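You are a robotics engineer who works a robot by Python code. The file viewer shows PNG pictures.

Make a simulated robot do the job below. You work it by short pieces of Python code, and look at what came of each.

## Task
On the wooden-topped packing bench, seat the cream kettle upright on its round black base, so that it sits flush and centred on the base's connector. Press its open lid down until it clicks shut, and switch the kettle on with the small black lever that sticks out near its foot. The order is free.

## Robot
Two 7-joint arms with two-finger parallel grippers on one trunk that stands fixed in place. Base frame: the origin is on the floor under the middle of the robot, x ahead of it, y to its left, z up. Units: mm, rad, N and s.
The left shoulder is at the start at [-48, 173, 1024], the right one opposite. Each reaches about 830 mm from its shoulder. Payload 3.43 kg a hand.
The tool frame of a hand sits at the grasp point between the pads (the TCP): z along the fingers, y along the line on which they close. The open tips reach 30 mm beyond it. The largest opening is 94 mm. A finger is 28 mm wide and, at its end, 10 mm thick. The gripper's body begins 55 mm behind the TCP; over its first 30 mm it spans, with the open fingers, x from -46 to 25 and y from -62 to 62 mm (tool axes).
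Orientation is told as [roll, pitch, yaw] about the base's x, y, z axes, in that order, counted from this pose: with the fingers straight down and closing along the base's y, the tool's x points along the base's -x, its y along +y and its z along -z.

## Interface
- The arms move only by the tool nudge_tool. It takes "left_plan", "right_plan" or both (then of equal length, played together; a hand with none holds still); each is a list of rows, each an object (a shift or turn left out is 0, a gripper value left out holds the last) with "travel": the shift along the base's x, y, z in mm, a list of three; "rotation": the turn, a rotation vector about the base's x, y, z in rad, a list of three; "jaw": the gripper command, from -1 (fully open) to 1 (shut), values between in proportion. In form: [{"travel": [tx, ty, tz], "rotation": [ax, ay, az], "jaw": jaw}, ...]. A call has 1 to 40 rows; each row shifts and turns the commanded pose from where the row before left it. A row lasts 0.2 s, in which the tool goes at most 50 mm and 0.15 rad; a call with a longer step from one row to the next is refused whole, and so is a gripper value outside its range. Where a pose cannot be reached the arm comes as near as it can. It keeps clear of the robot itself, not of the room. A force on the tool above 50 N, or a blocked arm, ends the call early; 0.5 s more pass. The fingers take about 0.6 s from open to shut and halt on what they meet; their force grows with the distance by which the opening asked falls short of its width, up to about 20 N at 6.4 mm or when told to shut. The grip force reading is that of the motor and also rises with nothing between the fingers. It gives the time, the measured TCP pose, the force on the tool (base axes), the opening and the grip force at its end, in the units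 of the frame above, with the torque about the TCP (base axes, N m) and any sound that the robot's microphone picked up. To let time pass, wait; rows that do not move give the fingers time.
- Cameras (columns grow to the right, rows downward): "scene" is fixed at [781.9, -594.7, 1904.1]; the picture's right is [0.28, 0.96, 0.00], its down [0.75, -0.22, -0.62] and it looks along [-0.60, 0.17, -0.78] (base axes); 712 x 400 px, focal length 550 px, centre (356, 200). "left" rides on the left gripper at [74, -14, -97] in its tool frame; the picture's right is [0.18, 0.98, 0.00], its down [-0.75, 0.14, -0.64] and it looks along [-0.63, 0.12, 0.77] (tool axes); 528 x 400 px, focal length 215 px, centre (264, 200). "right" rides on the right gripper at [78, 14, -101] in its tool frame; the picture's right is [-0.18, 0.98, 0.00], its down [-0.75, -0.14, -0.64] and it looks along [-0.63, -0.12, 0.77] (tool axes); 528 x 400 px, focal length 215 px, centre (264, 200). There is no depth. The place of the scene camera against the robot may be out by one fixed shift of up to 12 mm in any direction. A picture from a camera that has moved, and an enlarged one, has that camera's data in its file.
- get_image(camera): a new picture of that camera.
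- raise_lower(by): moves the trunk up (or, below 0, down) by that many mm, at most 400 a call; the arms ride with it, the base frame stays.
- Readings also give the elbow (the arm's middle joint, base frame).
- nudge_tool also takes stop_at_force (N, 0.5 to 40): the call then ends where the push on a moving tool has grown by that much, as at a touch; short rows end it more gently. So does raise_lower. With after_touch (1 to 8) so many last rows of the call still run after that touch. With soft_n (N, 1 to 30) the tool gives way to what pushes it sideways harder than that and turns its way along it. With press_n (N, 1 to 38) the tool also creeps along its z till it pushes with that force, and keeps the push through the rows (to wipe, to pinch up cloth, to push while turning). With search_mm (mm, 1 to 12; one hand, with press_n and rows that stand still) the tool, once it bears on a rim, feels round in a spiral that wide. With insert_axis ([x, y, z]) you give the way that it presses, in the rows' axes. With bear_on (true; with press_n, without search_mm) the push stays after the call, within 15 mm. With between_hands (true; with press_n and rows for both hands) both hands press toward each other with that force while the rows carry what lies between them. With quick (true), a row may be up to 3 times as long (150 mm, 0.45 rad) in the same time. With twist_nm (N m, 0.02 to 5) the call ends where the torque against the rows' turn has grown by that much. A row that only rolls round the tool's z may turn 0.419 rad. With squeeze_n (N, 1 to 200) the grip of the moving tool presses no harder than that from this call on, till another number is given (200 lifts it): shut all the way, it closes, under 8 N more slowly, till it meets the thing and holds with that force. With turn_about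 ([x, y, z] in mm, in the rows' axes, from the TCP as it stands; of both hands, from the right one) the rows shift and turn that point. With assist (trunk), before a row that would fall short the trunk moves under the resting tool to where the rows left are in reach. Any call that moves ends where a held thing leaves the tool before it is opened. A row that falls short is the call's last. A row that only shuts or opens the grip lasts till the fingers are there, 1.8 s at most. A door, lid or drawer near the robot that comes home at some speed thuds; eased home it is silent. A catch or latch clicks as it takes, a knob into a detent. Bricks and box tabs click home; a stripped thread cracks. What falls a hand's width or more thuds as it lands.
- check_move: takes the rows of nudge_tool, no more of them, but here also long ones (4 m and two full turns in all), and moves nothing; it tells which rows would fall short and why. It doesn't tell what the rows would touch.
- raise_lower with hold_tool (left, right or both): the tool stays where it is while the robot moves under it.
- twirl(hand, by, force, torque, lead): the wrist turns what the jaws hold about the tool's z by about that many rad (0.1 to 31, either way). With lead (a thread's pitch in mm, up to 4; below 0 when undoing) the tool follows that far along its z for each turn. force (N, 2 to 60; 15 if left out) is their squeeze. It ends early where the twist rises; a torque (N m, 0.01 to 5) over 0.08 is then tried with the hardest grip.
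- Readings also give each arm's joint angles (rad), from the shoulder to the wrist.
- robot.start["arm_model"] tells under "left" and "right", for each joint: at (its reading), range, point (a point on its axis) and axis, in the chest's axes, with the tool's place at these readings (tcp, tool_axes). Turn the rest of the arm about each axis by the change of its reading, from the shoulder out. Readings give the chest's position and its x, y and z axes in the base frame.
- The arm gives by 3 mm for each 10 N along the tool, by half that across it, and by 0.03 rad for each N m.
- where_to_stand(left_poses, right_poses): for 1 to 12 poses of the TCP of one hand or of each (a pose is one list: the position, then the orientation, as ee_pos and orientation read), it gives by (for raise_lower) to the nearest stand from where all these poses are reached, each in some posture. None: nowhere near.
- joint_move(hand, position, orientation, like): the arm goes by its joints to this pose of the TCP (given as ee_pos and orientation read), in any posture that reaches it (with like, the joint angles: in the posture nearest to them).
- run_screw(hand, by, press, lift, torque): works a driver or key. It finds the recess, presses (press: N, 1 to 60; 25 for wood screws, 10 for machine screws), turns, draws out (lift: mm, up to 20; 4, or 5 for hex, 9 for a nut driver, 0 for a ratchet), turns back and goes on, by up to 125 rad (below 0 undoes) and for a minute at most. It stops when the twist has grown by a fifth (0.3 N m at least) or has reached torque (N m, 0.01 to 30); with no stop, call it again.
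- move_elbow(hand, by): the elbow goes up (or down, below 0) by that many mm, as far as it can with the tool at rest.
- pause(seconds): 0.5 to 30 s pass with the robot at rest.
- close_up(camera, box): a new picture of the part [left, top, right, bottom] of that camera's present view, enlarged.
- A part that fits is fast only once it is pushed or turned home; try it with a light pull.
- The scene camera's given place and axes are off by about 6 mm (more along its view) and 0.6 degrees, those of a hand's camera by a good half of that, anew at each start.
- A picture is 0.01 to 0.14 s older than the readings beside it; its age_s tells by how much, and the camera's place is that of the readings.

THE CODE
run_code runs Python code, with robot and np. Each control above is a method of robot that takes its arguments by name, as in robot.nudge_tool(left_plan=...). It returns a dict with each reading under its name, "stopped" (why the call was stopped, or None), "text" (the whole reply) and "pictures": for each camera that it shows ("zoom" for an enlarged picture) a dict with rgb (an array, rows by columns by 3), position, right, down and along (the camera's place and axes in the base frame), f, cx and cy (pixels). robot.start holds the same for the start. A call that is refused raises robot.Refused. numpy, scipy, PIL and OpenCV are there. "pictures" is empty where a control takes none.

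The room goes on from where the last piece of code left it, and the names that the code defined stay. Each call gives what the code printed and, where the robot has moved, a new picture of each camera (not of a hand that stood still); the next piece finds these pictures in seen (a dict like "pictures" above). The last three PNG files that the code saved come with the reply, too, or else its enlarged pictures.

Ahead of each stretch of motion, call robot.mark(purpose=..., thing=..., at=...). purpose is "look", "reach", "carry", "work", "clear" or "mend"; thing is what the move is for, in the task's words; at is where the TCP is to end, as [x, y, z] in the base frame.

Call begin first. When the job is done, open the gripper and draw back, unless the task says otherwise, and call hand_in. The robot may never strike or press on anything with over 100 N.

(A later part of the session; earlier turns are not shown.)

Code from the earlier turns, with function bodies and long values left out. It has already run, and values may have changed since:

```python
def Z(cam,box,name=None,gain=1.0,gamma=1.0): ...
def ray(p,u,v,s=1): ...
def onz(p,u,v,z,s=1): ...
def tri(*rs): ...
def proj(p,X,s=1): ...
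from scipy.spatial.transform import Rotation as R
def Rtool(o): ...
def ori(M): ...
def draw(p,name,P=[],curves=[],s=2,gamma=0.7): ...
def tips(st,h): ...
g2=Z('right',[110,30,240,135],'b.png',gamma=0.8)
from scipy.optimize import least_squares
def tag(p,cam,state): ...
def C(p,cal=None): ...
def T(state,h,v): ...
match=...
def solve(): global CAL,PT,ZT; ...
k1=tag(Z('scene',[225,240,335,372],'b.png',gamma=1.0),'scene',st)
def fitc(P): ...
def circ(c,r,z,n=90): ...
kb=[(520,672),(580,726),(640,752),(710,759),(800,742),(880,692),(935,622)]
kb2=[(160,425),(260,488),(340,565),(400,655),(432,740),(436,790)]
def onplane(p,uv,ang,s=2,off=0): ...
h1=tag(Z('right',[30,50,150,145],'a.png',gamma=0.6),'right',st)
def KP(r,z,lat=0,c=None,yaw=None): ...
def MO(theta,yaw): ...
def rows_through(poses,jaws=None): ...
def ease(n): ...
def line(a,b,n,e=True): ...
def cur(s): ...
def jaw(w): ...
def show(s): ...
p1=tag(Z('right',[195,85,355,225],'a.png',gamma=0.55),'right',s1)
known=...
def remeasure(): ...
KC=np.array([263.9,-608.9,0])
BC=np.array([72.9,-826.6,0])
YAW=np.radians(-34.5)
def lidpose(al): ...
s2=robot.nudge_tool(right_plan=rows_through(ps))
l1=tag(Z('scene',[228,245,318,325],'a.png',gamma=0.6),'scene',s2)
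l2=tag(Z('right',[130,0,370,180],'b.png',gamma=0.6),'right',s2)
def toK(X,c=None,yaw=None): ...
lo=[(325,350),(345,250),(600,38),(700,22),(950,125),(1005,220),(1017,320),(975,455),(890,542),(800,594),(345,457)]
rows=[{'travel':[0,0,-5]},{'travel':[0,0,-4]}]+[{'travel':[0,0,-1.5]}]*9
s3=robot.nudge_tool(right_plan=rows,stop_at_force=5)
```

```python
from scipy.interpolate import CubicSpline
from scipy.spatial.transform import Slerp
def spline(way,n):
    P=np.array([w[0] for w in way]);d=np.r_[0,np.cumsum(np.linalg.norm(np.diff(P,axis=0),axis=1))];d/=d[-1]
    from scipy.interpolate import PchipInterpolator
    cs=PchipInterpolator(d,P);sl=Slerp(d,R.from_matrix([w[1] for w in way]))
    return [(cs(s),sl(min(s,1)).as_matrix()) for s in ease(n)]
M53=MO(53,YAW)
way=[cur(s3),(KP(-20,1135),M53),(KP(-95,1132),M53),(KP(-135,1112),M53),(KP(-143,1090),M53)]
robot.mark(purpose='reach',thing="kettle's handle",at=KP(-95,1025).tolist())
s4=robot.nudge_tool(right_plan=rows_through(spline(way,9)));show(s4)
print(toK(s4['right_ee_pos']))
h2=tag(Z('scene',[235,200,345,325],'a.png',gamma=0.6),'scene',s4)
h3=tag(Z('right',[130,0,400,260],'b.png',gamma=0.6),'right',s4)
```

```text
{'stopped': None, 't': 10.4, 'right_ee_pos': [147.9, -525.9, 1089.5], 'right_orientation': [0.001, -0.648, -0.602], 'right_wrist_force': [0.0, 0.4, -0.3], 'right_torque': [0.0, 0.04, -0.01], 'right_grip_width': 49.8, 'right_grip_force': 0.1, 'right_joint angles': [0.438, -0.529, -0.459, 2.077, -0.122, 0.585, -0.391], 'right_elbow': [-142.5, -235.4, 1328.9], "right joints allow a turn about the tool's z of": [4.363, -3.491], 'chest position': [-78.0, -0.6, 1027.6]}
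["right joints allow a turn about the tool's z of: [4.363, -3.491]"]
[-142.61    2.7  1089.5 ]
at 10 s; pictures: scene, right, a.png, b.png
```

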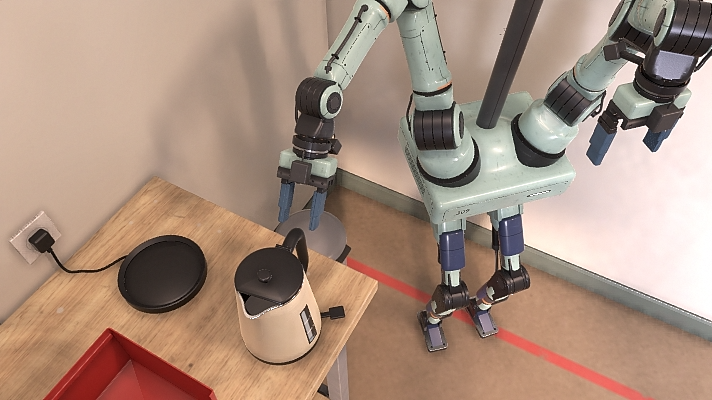

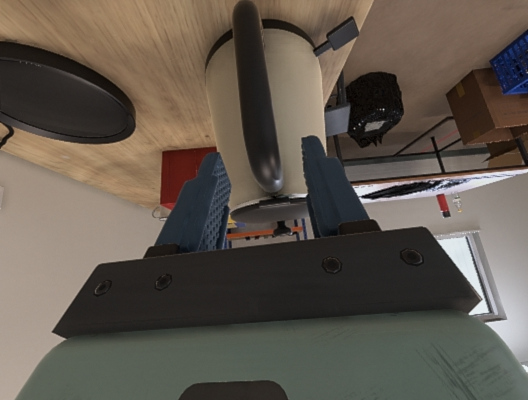

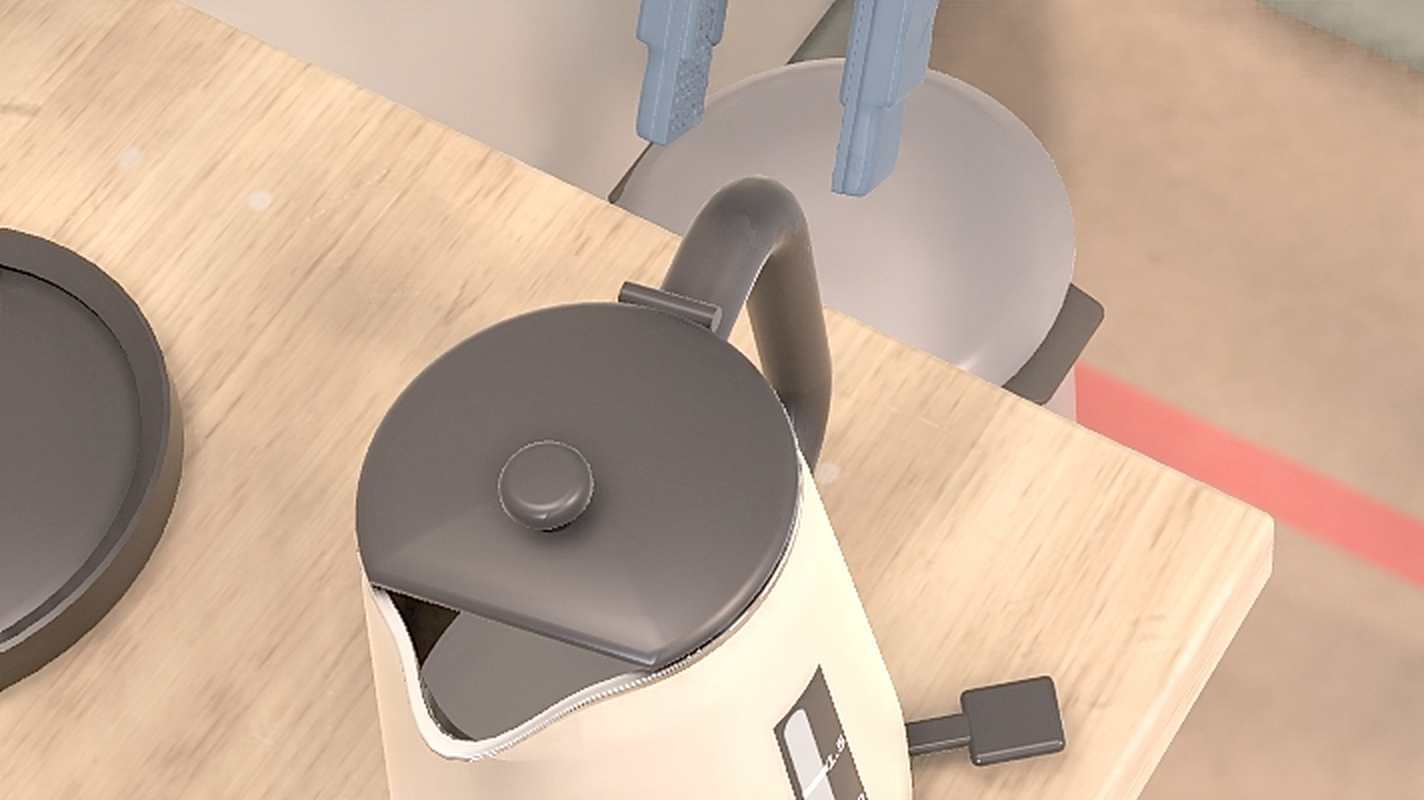

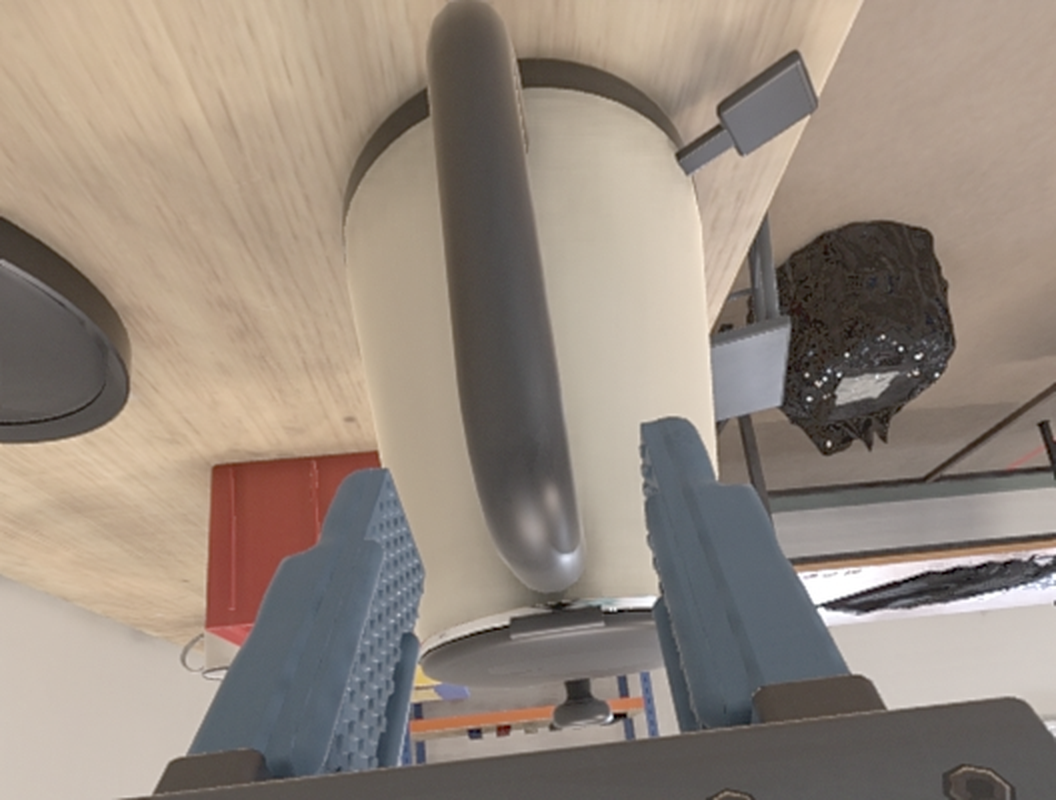

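```python
match['lever'].append((h3,(768,104)));match['knot'].append((h3,(351,420)))
match['hingeL']+= [(h2,(717,318)),(h3,(604,619))]
match['hingeR']=[(p1,(391,140)),(h3,(511,629)),(h2,(622,292))]
match['knobc']=[(l1,(622,308)),(l2,(579,657)),(h3,(583,715))]
known+=[(l1,(414,325),s2,'right',-1,-1),(l1,(485,269),s2,'right',1,-1),(l1,(702,409),s2,'right',-1,1),(h2,(668,144),s4,'right',-1,-1),(h2,(832,190),s4,'right',-1,1)]
import io,contextlib
buf=io.StringIO()
with contextlib.redirect_stdout(buf): solve()
print('\n'.join(buf.getvalue().split('\n')[16:]));remeasure()
kb3=[(345,205),(360,155),(395,112),(425,90),(520,59),(580,62),(630,85),(670,125)]
print('foot all',fitc([onz(C(h3),*uv,ZT,2) for uv in kb3]+[onz(C(g2),*uv,ZT,2) for uv in kb2]+[onz(C(k1),*uv,ZT,2) for uv in kb]))
def wall(p,uv):
    o,d=ray(C(p),*uv,2);t=((KC-o)[:2]@d[:2])/(d[:2]@d[:2]);X=o+t*d
    ts=t+np.linspace(-60,60,241);Xs=o+ts[:,None]*d;rr=np.linalg.norm((Xs-KC)[:,:2],axis=1);i=np.argmin(rr+0.09*Xs[:,2]);return rr[i],Xs[i,2]
print(np.array([wall(h3,uv) for uv in [(346,250),(358,345),(378,445),(419,630),(702,225),(709,330),(716,440)]]))
print(np.array([wall(k1,uv) for uv in [(447,350),(460,480),(478,575),(885,262),(920,352),(953,445)]]))
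sil=[(h1,uv) for uv in [(255,650),(217,535),(198,420),(215,300),(250,238),(330,175),(500,122),(640,77),(720,85),(780,140),(820,240),(830,340),(420,610),(402,500),(413,400),(455,335),(570,272),(680,220),(704,310)]]
sil+=[(h2,uv) for uv in [(662,285),(685,235),(720,190),(757,176),(795,197),(815,265),(830,350),(829,420),(735,318),(752,285),(752,320),(768,380)]]
sil+=[(h3,uv) for uv in [(427,60),(434,150),(447,300),(462,420),(485,520),(520,577),(555,592),(583,555),(570,440),(545,290),(523,140),(512,50)]]
def hmodel(x):
    yaw,rt,rb,zt,zb,c1,c2,a,b=x
    way=[(-55,zt)]+[(-(rt-c1)-c1*np.sin(t),zt-c1+c1*np.cos(t)) for t in np.linspace(0,np.pi/2,15)]+[(-(rb-c2)-c2*np.cos(t),zb+c2-c2*np.sin(t)) for t in np.linspace(0,np.pi/2,15)]+[(-70,zb)]
    return np.array(way)
def hres(x):
    W=hmodel(x);a,b=x[7:9];out=[]
    P=np.c_[W[:,0],np.zeros(len(W)),W[:,1]]
    for p,uv in sil:
        o,d=ray(C(p),*uv,2);o2=toK(o,yaw=x[0]);d2=toK(o+d,yaw=x[0])-o2
        sc=np.array([1,b/a,1]);o2=o2*sc;d2=d2*sc;d2/=np.linalg.norm(d2)
        Q=(P-o2)-np.outer((P-o2)@d2,d2);A=Q[:-1];B=Q[1:]-A
        t=np.clip(-(A*B).sum(1)/(B*B).sum(1),0,1);out.append(np.linalg.norm(A+B*t[:,None],axis=1).min()-b)
    return np.array(out)
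sol=least_squares(hres,[YAW,124,127,1058,918,25,25,12,11],x_scale='jac');print(np.degrees(sol.x[0]),sol.x,sol.fun)
```

```text
tip scene [ 0.15 -0.74]
tip scene [ 0.55 -1.07]
tip scene [ 0.53 -0.7 ]
tip scene [-0.66  1.47]
tip scene [-0.05  1.06]
spot [ 157.89 -530.28  882.42] [-0.01 -0.3  -0.02  0.22]
scr [ 151.05 -490.74  882.42] [ 0.31 -0.22 -0.33  0.23]
mark [ 240.46 -442.54  882.42] [-0.18 -0.4   0.14  0.32]
lever [ 272.89 -496.8   904.25] [ 0.41 -0.14  0.98 -0.64 -0.87  0.85]
spout [ 331.76 -649.46 1075.85] [ 0.48  0.37 -0.45 -0.09]
lidcorner [ 247.52 -547.32 1183.13] [ 0.5   0.47 -0.46 -0.09]
wt [ 304.06 -555.51 1026.19] [-0.02 -0.01  0.02  0.  ]
wb [ 311.37 -545.73  918.19] [-0.23 -0.11  0.22  0.05]
knot [ 291.07 -790.41  882.43] [ 0.32  0.35  0.17 -0.57 -0.55  0.76]
spot2 [   98.66 -1034.9    882.45] [-0.08  0.14 -0.02 -0.26]
spot3 [ 176.98 -842.71  882.46] [-0.34  0.13  0.16 -0.55]
bin [ 241.07 -897.32 1006.5 ] [-0.11 -0.12  0.12 -0.1 ]
lidc2 [ 201.89 -613.25 1183.55] [-0.25 -0.19  0.26 -0.18]
knob [ 204.25 -566.1  1157.22] [ 0.02  0.01 -0.02  0.01]
hingeL [ 221.51 -560.96 1080.71] [-0.12  0.73  0.14 -0.11  0.14 -0.48 -0.38 -0.53]
hingeR [ 205.99 -584.53 1080.28] [-0.09  0.03 -0.12  0.08  0.21  0.11]
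knobc [ 274.85 -614.96 1102.44] [ 0.47 -0.15  0.08  0.86 -0.42 -0.75]
[-10.34   1.46 -12.47] [-0.43  0.34  0.14] [-5.75 -0.53  5.46] [ 0.21 -0.03  0.16] [ 13.76  28.86 882.43   0.77] sd [1.13 0.17 0.84 0.89 1.15] 30.73706444947973

bot (array([  73.53, -825.46]), np.float64(90.7), 0.5)
18.5 (array([  73.66, -824.93]), np.float64(90.1), 0.48)
foot (array([ 263.52, -608.35]), np.float64(77.9), 0.18)
foot both (array([ 264.2 , -608.94]), np.float64(77.2), 0.75)
1072 (array([ 262.26, -607.85]), np.float64(60.2), 0.26)
1077 (array([ 265.37, -607.76]), np.float64(59.9), 0.26)
foot all (array([ 264.48, -608.5 ]), np.float64(77.1), 0.69)
[[  76.72  891.55]
 [  73.97  939.89]
 [  68.39  986.55]
 [  57.48 1065.39]
 [  79.94  910.04]
 [  74.52  958.39]
 [  69.07 1005.99]]
[[  62.68 1037.75]
 [  72.43  961.47]
 [  77.9   897.77]
 [  66.21 1018.13]
 [  72.87  958.81]
 [  79.46  891.27]]
-35.52913686741291 [  -0.62  123.37  127.34 1059.67  920.57   25.31   34.37   11.6     9.49] [-0.93  1.07  1.05  0.49  0.25  0.69  0.24  0.15  0.83 -0.56 -0.75  0.66
  0.59 -0.16  0.7   1.39  0.79  0.56 -0.12  0.21  0.86  0.26  0.47 -0.46
 -0.35 -0.61 -0.53 -0.27 -1.6   0.37 -1.17 -0.69 -0.45  0.17 -0.03  0.16
 -1.02 -0.55 -0.43  0.46 -0.3  -1.04 -0.41]
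at 10 s; pictures: none, as the robot has not moved
```

```python
# lateral place of the handle as the hand camera sees it from here
for uv,r in [((496,295),125),((516,430),123),((470,55),125)]:
    o,d=ray(C(h3),*uv,2);o2=toK(o);d2=toK(o+d)-o2;print(o2+d2*(-r-o2[0])/d2[0])
KC=np.array([264.2,-608.5,0]);YAW=np.radians(-35.0)
MG=MO(57,YAW)
G=(KP(-95.5,1019),MG)
print(toK(s4['right_ee_pos']))
robot.mark(purpose='reach',thing="kettle's handle",at=G[0].tolist())
s5=robot.nudge_tool(right_plan=rows_through(line(cur(s4),G,7)));show(s5)
print(toK(s5['right_ee_pos']))
if abs(toK(s5['right_ee_pos'])[1])<2.5 and np.linalg.norm(s5['right_wrist_force'])<3:
    s6=robot.nudge_tool(right_plan=[{'jaw':1}]);show(s6);print(toK(s6['right_ee_pos']))
    h4=tag(Z('scene',[215,200,375,375]),'scene',s6);draw(C(h4),'a.png',[],[circ(KC,77.5,ZT)])
    h5=tag(Z('right',[130,0,400,260],'b.png',gamma=0.6),'right',s6)
    r6=tag(robot.get_image(camera='right')['pictures']['right'],'right',s6)
```

```text
[-125.      2.07 1014.78]
[-123.      2.77 1048.72]
[-125.      2.61  942.44]
[-142.64    0.96 1089.5 ]
{'stopped': None, 't': 12.3, 'right_ee_pos': [185.2, -556.4, 1017.8], 'right_orientation': [-0.005, -0.574, -0.606], 'right_wrist_force': [-0.4, 0.2, -0.3], 'right_torque': [0.0, -0.02, 0.01], 'right_grip_width': 49.8, 'right_grip_force': 0.0, 'right_joint angles': [0.297, -0.274, -0.642, 2.032, -0.021, 0.445, -0.468], 'right_elbow': [-71.7, -283.6, 1329.6], "right joints allow a turn about the tool's z of": [4.014, -3.491], 'chest position': [-77.9, -0.6, 1027.6]}
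["right joints allow a turn about the tool's z of: [4.014, -3.491]"]
[ -94.6    -2.63 1017.8 ]
at 12 s; pictures: scene, right
```

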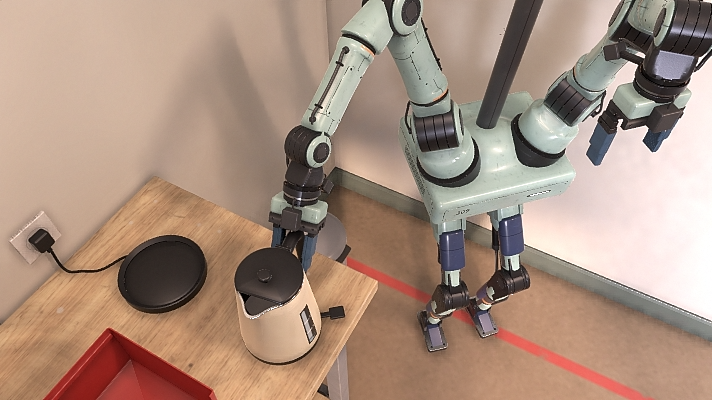

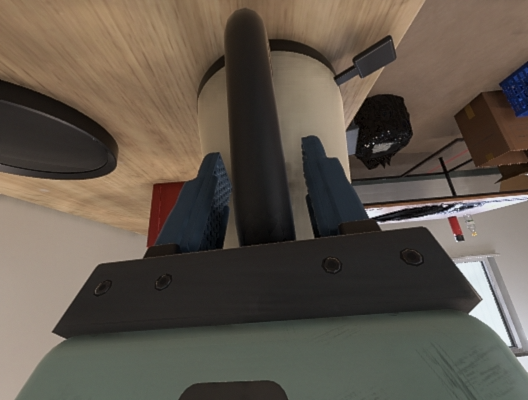

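```python
h5=tag(Z('right',[130,0,410,260]),'right',s5)
W=hmodel(sol.x)
mid=np.array([T(s5,'right',(Rtool(s5['right_orientation']).T@(KP(r,z)-s5['right_ee_pos']))*[1,0,1]) for r,z in W])
draw(C(h5),'b.png',[PT['lever']],[circ(KC,77.3,ZT),mid,circ(BC,90.4,ZT+18.5)],gamma=0.6)
h4=tag(Z('scene',[245,200,345,290]),'scene',s5);draw(C(h4),'a.png',[],[circ(KC,77.3,ZT),mid])
```

```text
at 12 s; pictures: b.png, a.png
```

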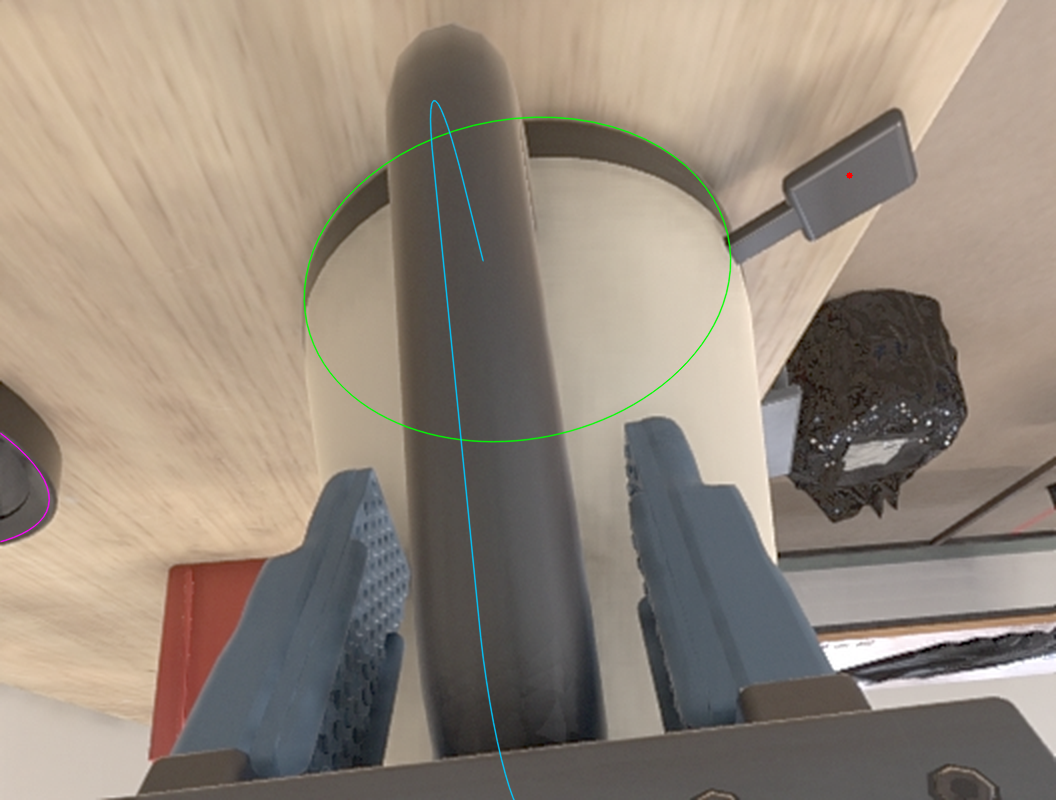

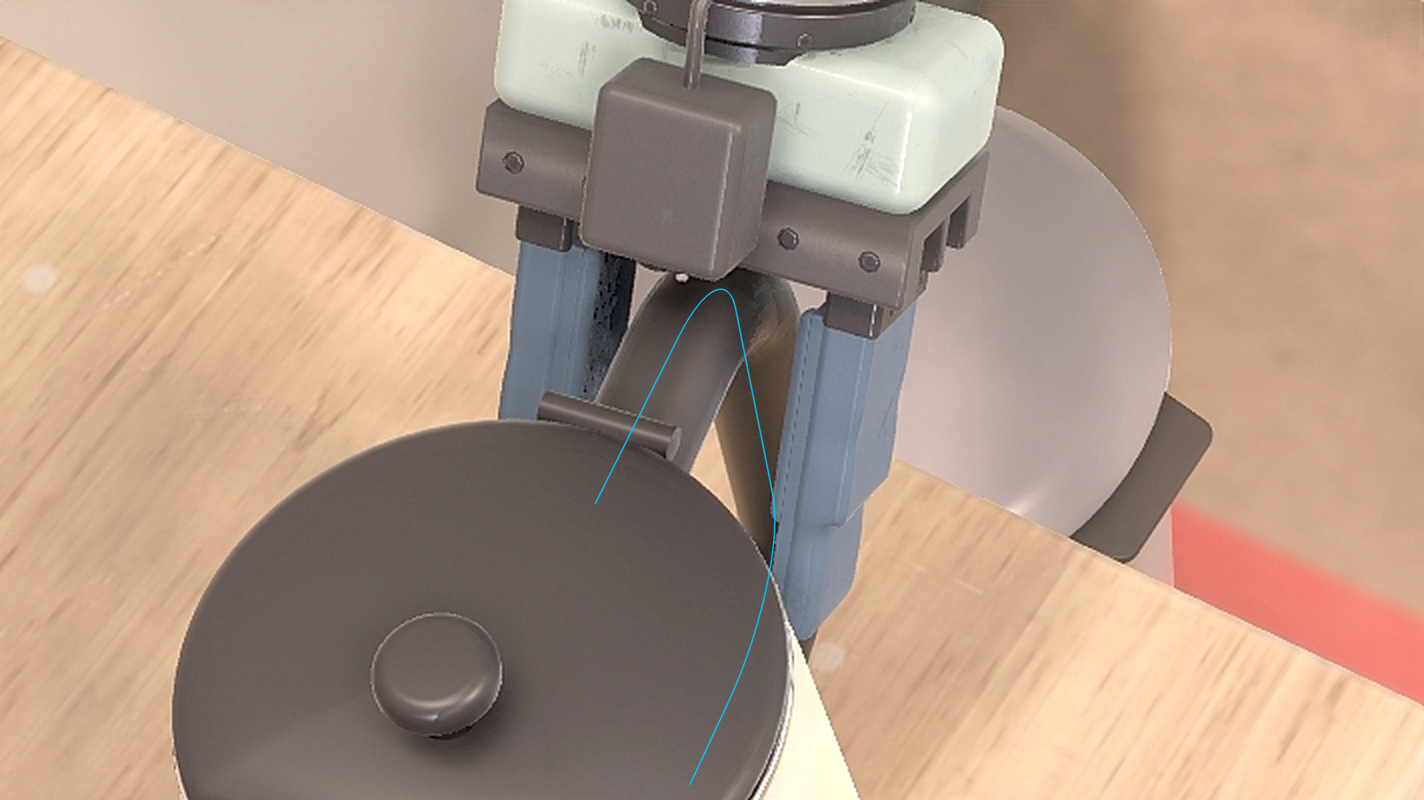

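```python
lat=KP(0,0,1)-KP(0,0,0);fw=KP(1,0)-KP(0,0)
robot.mark(purpose='reach',thing="kettle's handle",at=(np.array(s5['right_ee_pos'])+3.3*lat).tolist())
s6=robot.nudge_tool(right_plan=[{'travel':(3.8*lat).tolist(),'jaw':jaw(38)},{'jaw':1}]);show(s6);print(toK(s6['right_ee_pos']))
h4=tag(Z('scene',[215,200,375,375]),'scene',s6);draw(C(h4),'a.png',[],[circ(KC,77.5,ZT)])
h6=tag(Z('right',[130,0,410,260]),'right',s6);draw(C(h6),'b.png',[PT['lever']],[circ(KC,77.3,ZT)],gamma=0.6)
```

```text
{'stopped': None, 't': 13.0, 'right_ee_pos': [187.0, -554.4, 1020.4], 'right_orientation': [-0.005, -0.57, -0.609], 'right_wrist_force': [-2.9, -3.5, 0.2], 'right_torque': [0.08, -0.04, -0.03], 'right_grip_width': 28.3, 'right_grip_force': 19.9, 'right_joint angles': [0.309, -0.276, -0.625, 2.037, -0.031, 0.443, -0.449], 'right_elbow': [-72.6, -284.1, 1327.7], "right joints allow a turn about the tool's z of": [4.014, -3.491], 'chest position': [-78.2, -1.1, 1027.6]}
["right joints allow a turn about the tool's z of: [4.014, -3.491]"]
[ -94.27    0.04 1020.4 ]
at 13 s; pictures: scene, right, a.png, b.png
```

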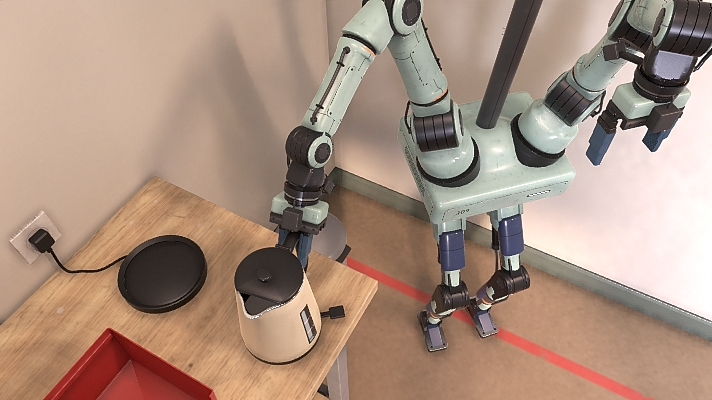

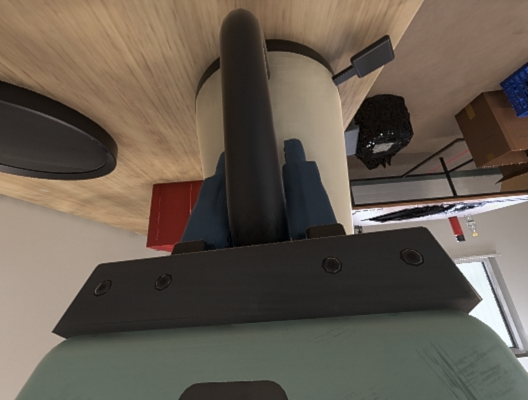

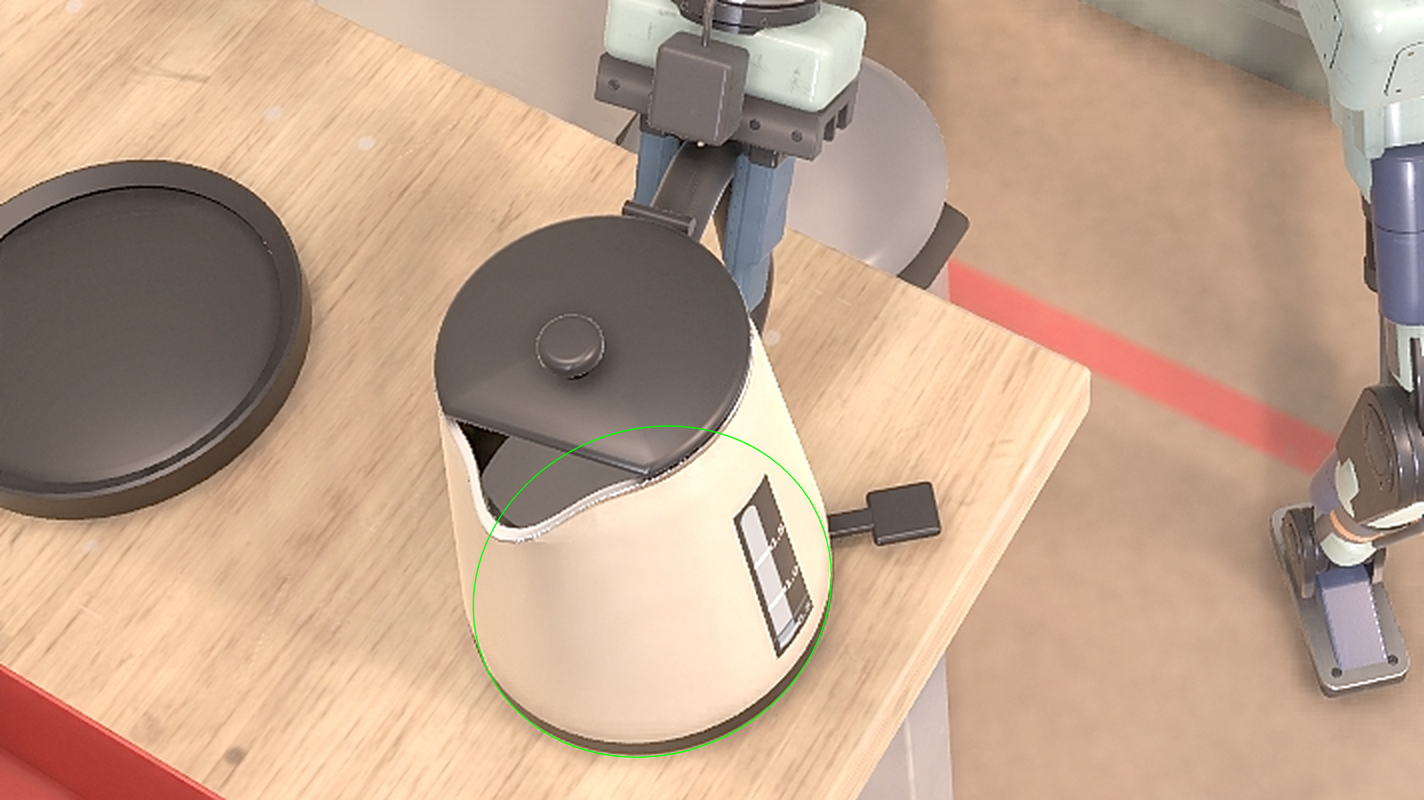

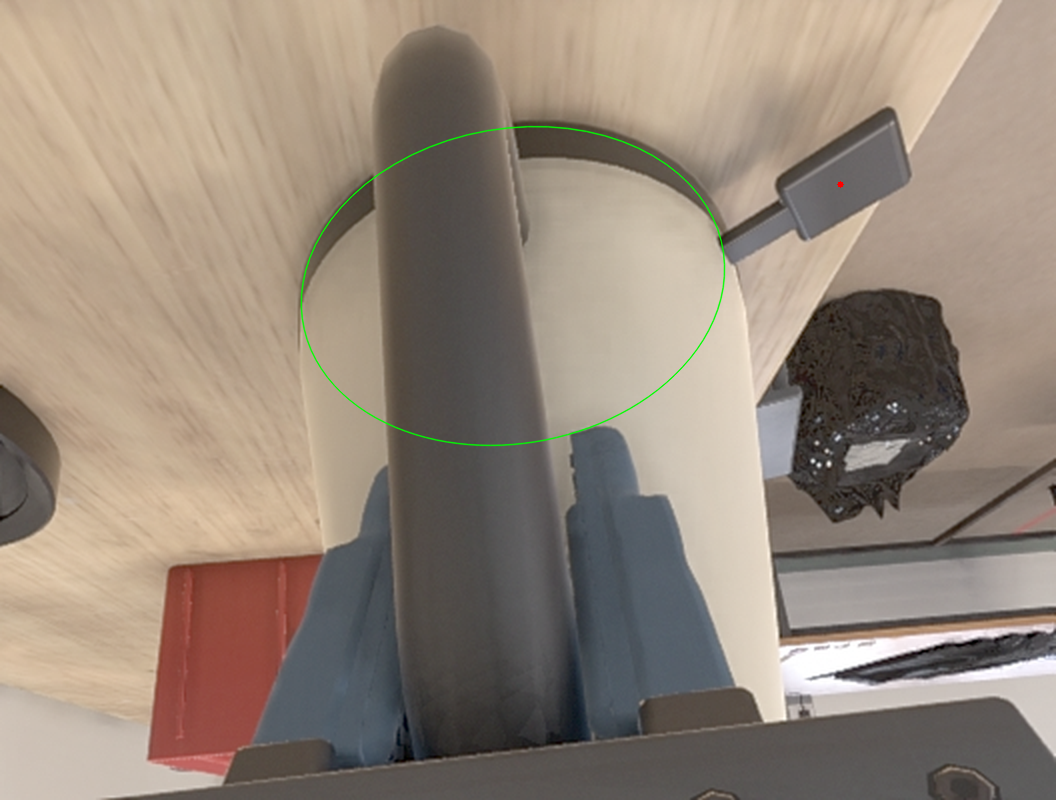

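```python
robot.mark(purpose='carry',thing='cream kettle',at=KP(-95,1032,c=BC).tolist())
a=cur(s6);b=(a[0]+[0,0,48]-1.0*lat,R.from_rotvec(-0.025*lat).as_matrix()@a[1])
s7=robot.nudge_tool(right_plan=rows_through(line(a,b,7)));show(s7);print(toK(s7['right_ee_pos']))
h4=tag(Z('scene',[215,190,375,375]),'scene',s7);draw(C(h4),'a.png',[],[circ(KC,77.5,ZT),circ(KC,77.5,ZT+45),circ(KC,59.4,1078+45)])
h7=tag(Z('right',[130,0,410,260],'b.png',gamma=0.6),'right',s7)
```

```text
{'stopped': None, 't': 15.9, 'right_ee_pos': [187.3, -554.6, 1065.5], 'right_orientation': [0.001, -0.593, -0.61], 'right_wrist_force': [0.4, 0.3, -16.7], 'right_torque': [0.64, 0.86, 0.01], 'right_grip_width': 28.4, 'right_grip_force': 20.2, 'right_joint angles': [0.367, -0.346, -0.522, 1.965, -0.089, 0.565, -0.377], 'right_elbow': [-93.2, -269.1, 1333.8], "right joints allow a turn about the tool's z of": [4.014, -3.491], 'chest position': [-76.2, -0.5, 1027.0]}
["right joints allow a turn about the tool's z of: [4.014, -3.491]"]
[ -93.91    0.04 1065.5 ]
at 16 s; pictures: scene, right, a.png, b.png
```

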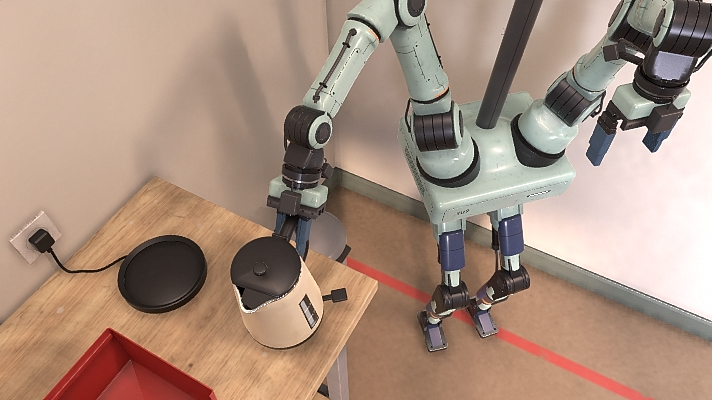

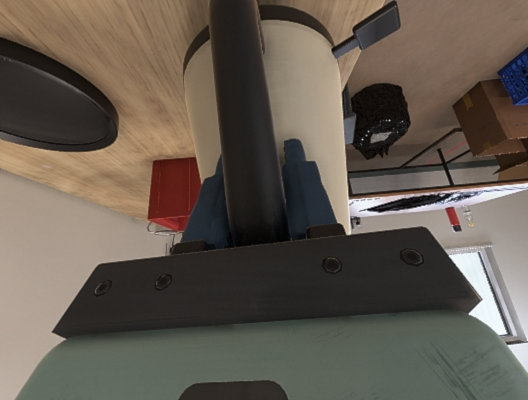

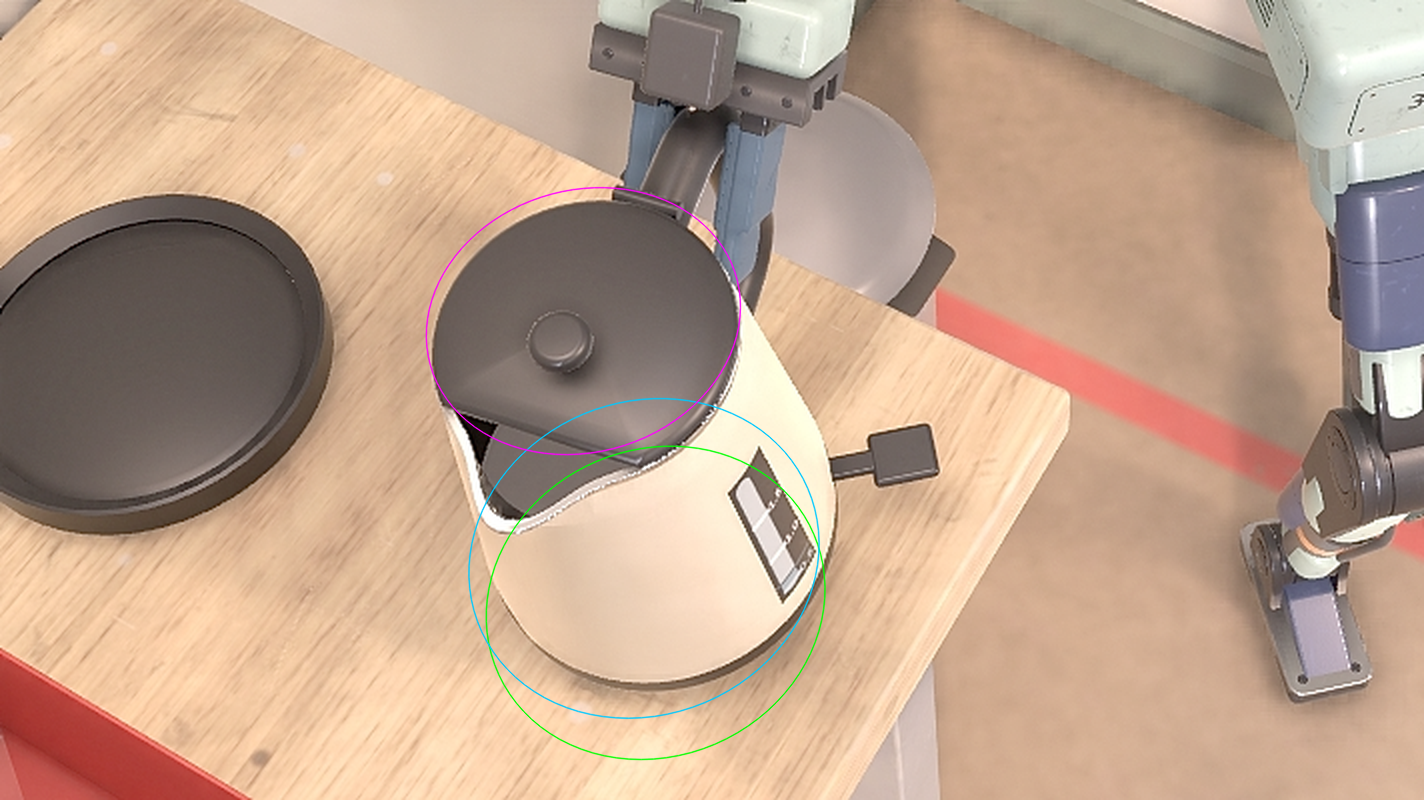

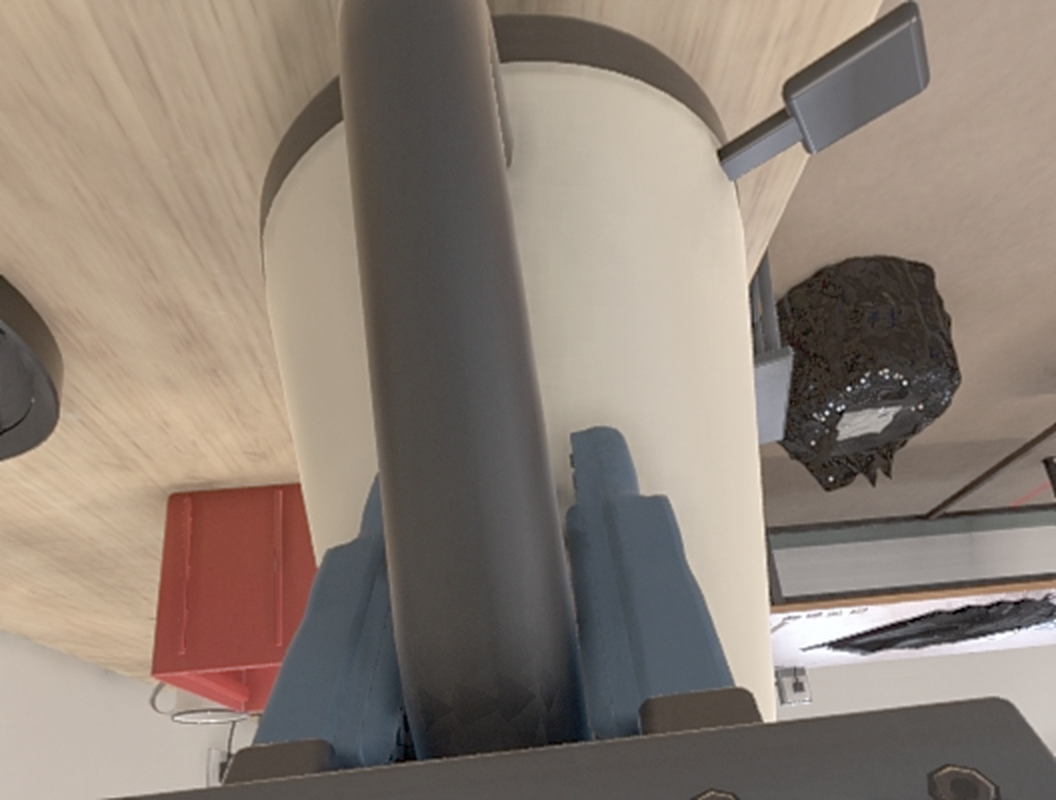

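```python
KF={k:toK(PT[k])-[0,0,ZT] for k in('lever','spout','wt','wb','hingeL','hingeR','knobc')}
print(KF)
def kpose(obs,circs,x0):
    def res(x):
        Rk=R.from_euler('xyz',x[3:]).as_matrix();r=[]
        for p,k,uv in obs:
            q=C(p);P=x[:3]+Rk@KF[k];r+=list((proj(q,P,2)[0]-uv)/2/p['f']*((P-q['position'])@q['along']))
        for p,rad,h,uvs in circs:
            for uv in uvs:
                o,d=ray(C(p),*uv,2);o=Rk.T@(o-x[:3]);d=Rk.T@d;X=o+d*(h-o[2])/d[2];r.append((np.hypot(*X[:2])-rad)*0.7)
        return np.array(r)
    s=least_squares(res,x0,x_scale='jac');print('pos',s.x[:3],'rpy deg',np.degrees(s.x[3:]),'res',s.fun);return s.x
def kcurves(x):
    Rk=R.from_euler('xyz',x[3:]).as_matrix();return [x[:3]+circ([0,0],r,h)@Rk.T for r,h in((77.2,0),(59.4,195.6))],[x[:3]+Rk@v for v in KF.values()]
obs=[(h4,'knobc',(560,341)),(h4,'hingeL',(678,211)),(h4,'hingeR',(615,192)),(h4,'spout',(508,532)),(h4,'wt',(759,448)),(h4,'wb',(815,553)),(h4,'lever',(903,454)),(h7,'lever',(857,80))]
circs=[(h4,77.2,0,[(560,667),(650,690),(720,677),(780,638)]),(h7,77.2,0,[(262,205),(280,140),(330,83),(520,15),(600,22),(680,68),(715,115)])]
x7=kpose(obs,circs,[250,-600,920,0,0.15,YAW])
n7=tag(Z('scene',[215,190,375,375]),'scene',s7);cv,P=kcurves(x7);draw(C(n7),'a.png',P,cv)
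m7=tag(Z('right',[130,0,410,260]),'right',s7);draw(C(m7),'b.png',P,cv)
```

```text
{'lever': array([-56.94,  96.48,  21.82]), 'spout': array([ 78.84,   5.2 , 193.42]), 'wt': array([  2.26,  66.27, 143.75]), 'wb': array([ 2.64, 78.48, 35.75]), 'hingeL': array([-62.24,  14.45, 198.28]), 'hingeR': array([-61.43, -13.75, 197.84]), 'knobc': array([ 12.43,   0.82, 220.  ])}
pos [ 247.57 -597.09  916.61] rpy deg [ -0.05   6.97 -35.51] res [-0.22  0.19  0.79 -0.58 -0.36  0.24  0.64  0.32 -0.39 -0.28  0.07 -0.19
  0.32 -0.03 -0.26  0.92  0.3  -0.61 -0.23 -0.08 -0.03 -0.11 -0.68 -0.66
  0.11  0.11  0.46]
at 16 s; pictures: a.png, b.png
```

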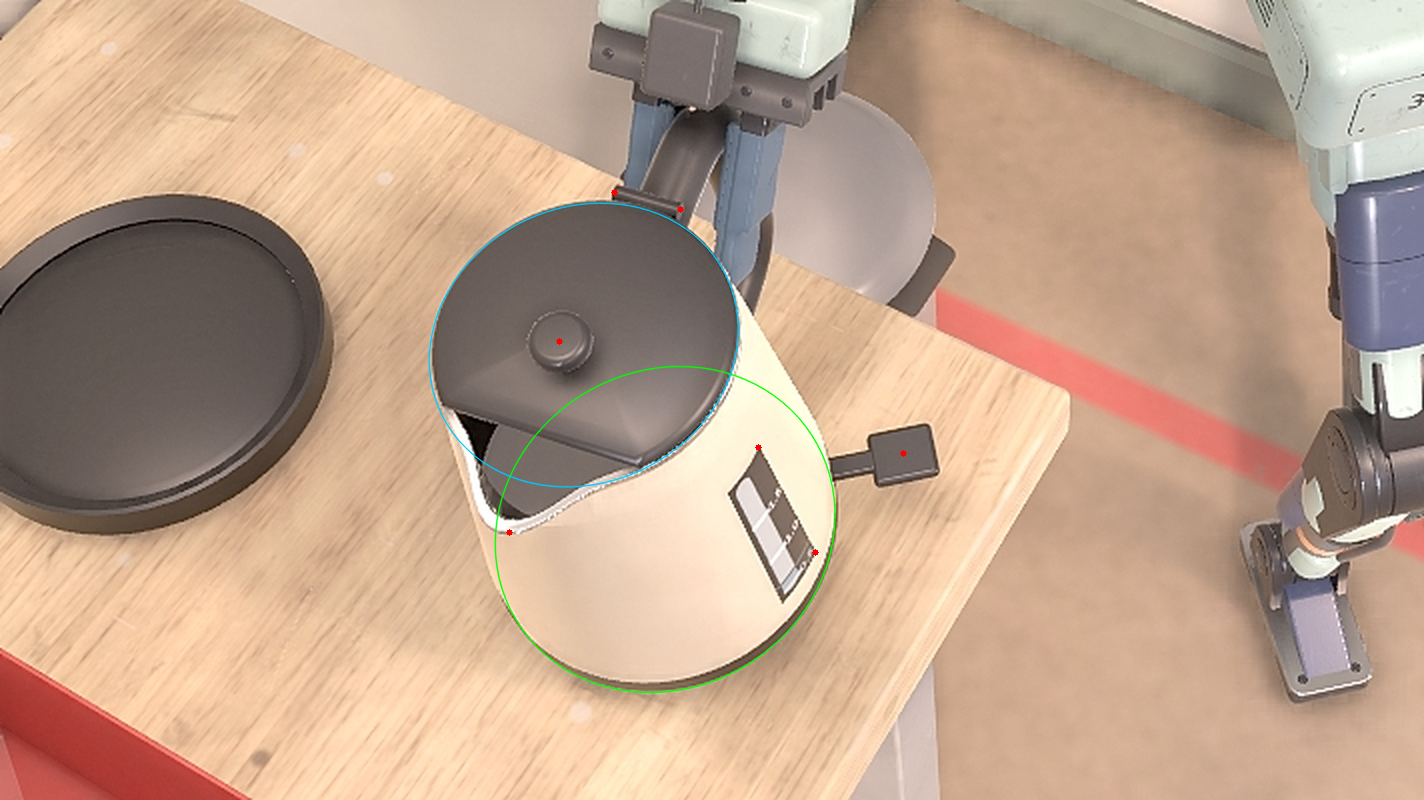

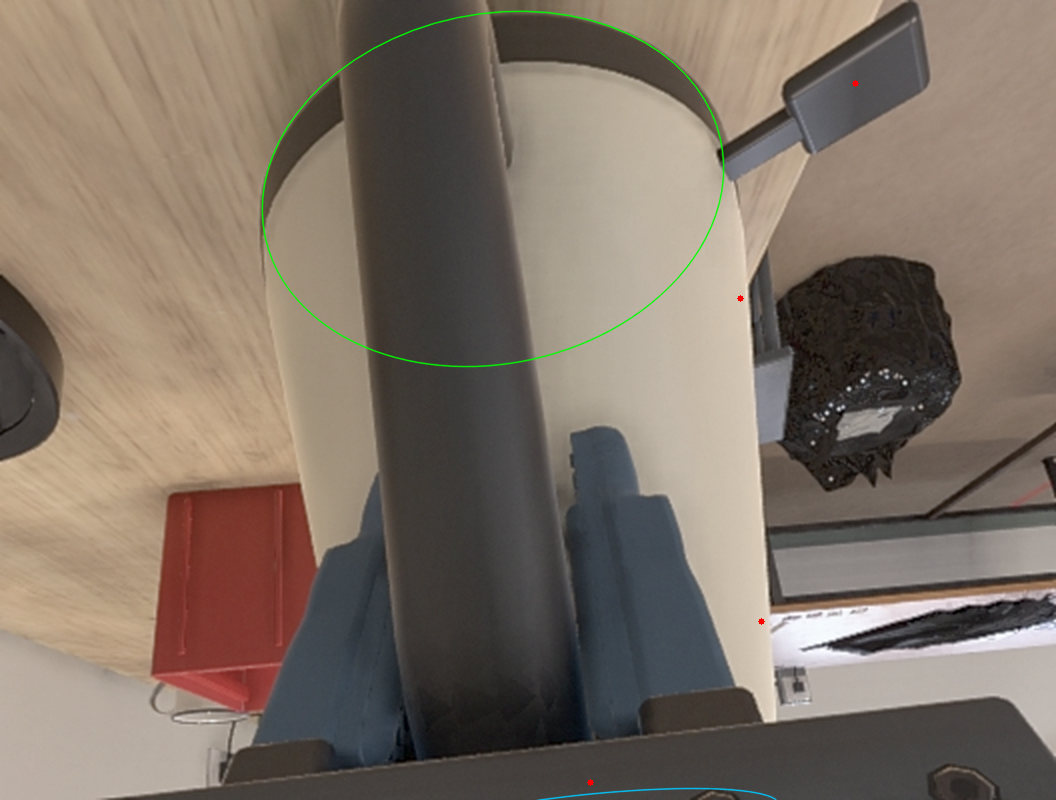

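```python
BC=np.array([73.8,-825.4,0])
def hand_for(xk,state,xnow):
    Rn=R.from_euler('xyz',xnow[3:]).as_matrix();Rk=R.from_euler('xyz',xk[3:]).as_matrix()
    t,M=cur(state);D=Rk@Rn.T
    return (np.array(xk[:3])+D@(t-xnow[:3]),D@M)
YB=np.radians(-40)
def mix(f): return x7[:2]*(1-f)+BC[:2]*f
way=[cur(s7),hand_for([*mix(0.3),924,0,np.radians(3),np.radians(-37)],s7,x7),hand_for([*mix(0.8),922,0,0,YB],s7,x7),hand_for([*mix(1),911,0,0,YB],s7,x7)]
rows=rows_through(spline(way,16));print(robot.check_move(right_plan=rows)['text'],way[-1][0],ori(way[-1][1]))
robot.mark(purpose='carry',thing='cream kettle',at=(way[-1][0]-[0,0,17]).tolist())
s8=robot.nudge_tool(right_plan=rows);show(s8)
def kpred(state,s_ref,x_ref):
    t0,M0=cur(s_ref);t,M=cur(state);D=M@M0.T
    return np.r_[t+D@(x_ref[:3]-t0),R.from_matrix(D@R.from_euler('xyz',x_ref[3:]).as_matrix()).as_euler('xyz')]
x8=kpred(s8,s7,x7);print(x8)
n8=tag(Z('scene',[70,150,230,325]),'scene',s8);cv,P=kcurves(x8);cv.append(circ(BC,90.2,ZT+18.5));draw(C(n8),'a.png',P,cv)
m8=tag(Z('right',[130,0,410,200]),'right',s8);draw(C(m8),'b.png',P,cv)
```

```text
every row is in reach [   3.53 -767.15 1049.84] [ 0.   -0.71 -0.69]
{'stopped': None, 't': 20.8, 'right_ee_pos': [3.2, -765.8, 1052.3], 'right_orientation': [-0.002, -0.717, -0.688], 'right_wrist_force': [0.2, 1.4, -15.4], 'right_torque': [0.78, 0.94, 0.03], 'right_grip_width': 28.3, 'right_grip_force': 20.4, 'right_joint angles': [-0.59, -0.564, -1.78, 1.271, 0.054, 0.824, -0.935], 'right_elbow': [-147.9, -387.0, 1243.1], "right joints allow a turn about the tool's z of": [4.189, -2.618], 'chest position': [-78.6, -1.0, 1026.0]}
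["right joints allow a turn about the tool's z of: [4.189, -2.618]"]
[  73.45 -824.57  913.67   -0.     -0.     -0.7 ]
at 21 s; pictures: scene, right, a.png, b.png
```

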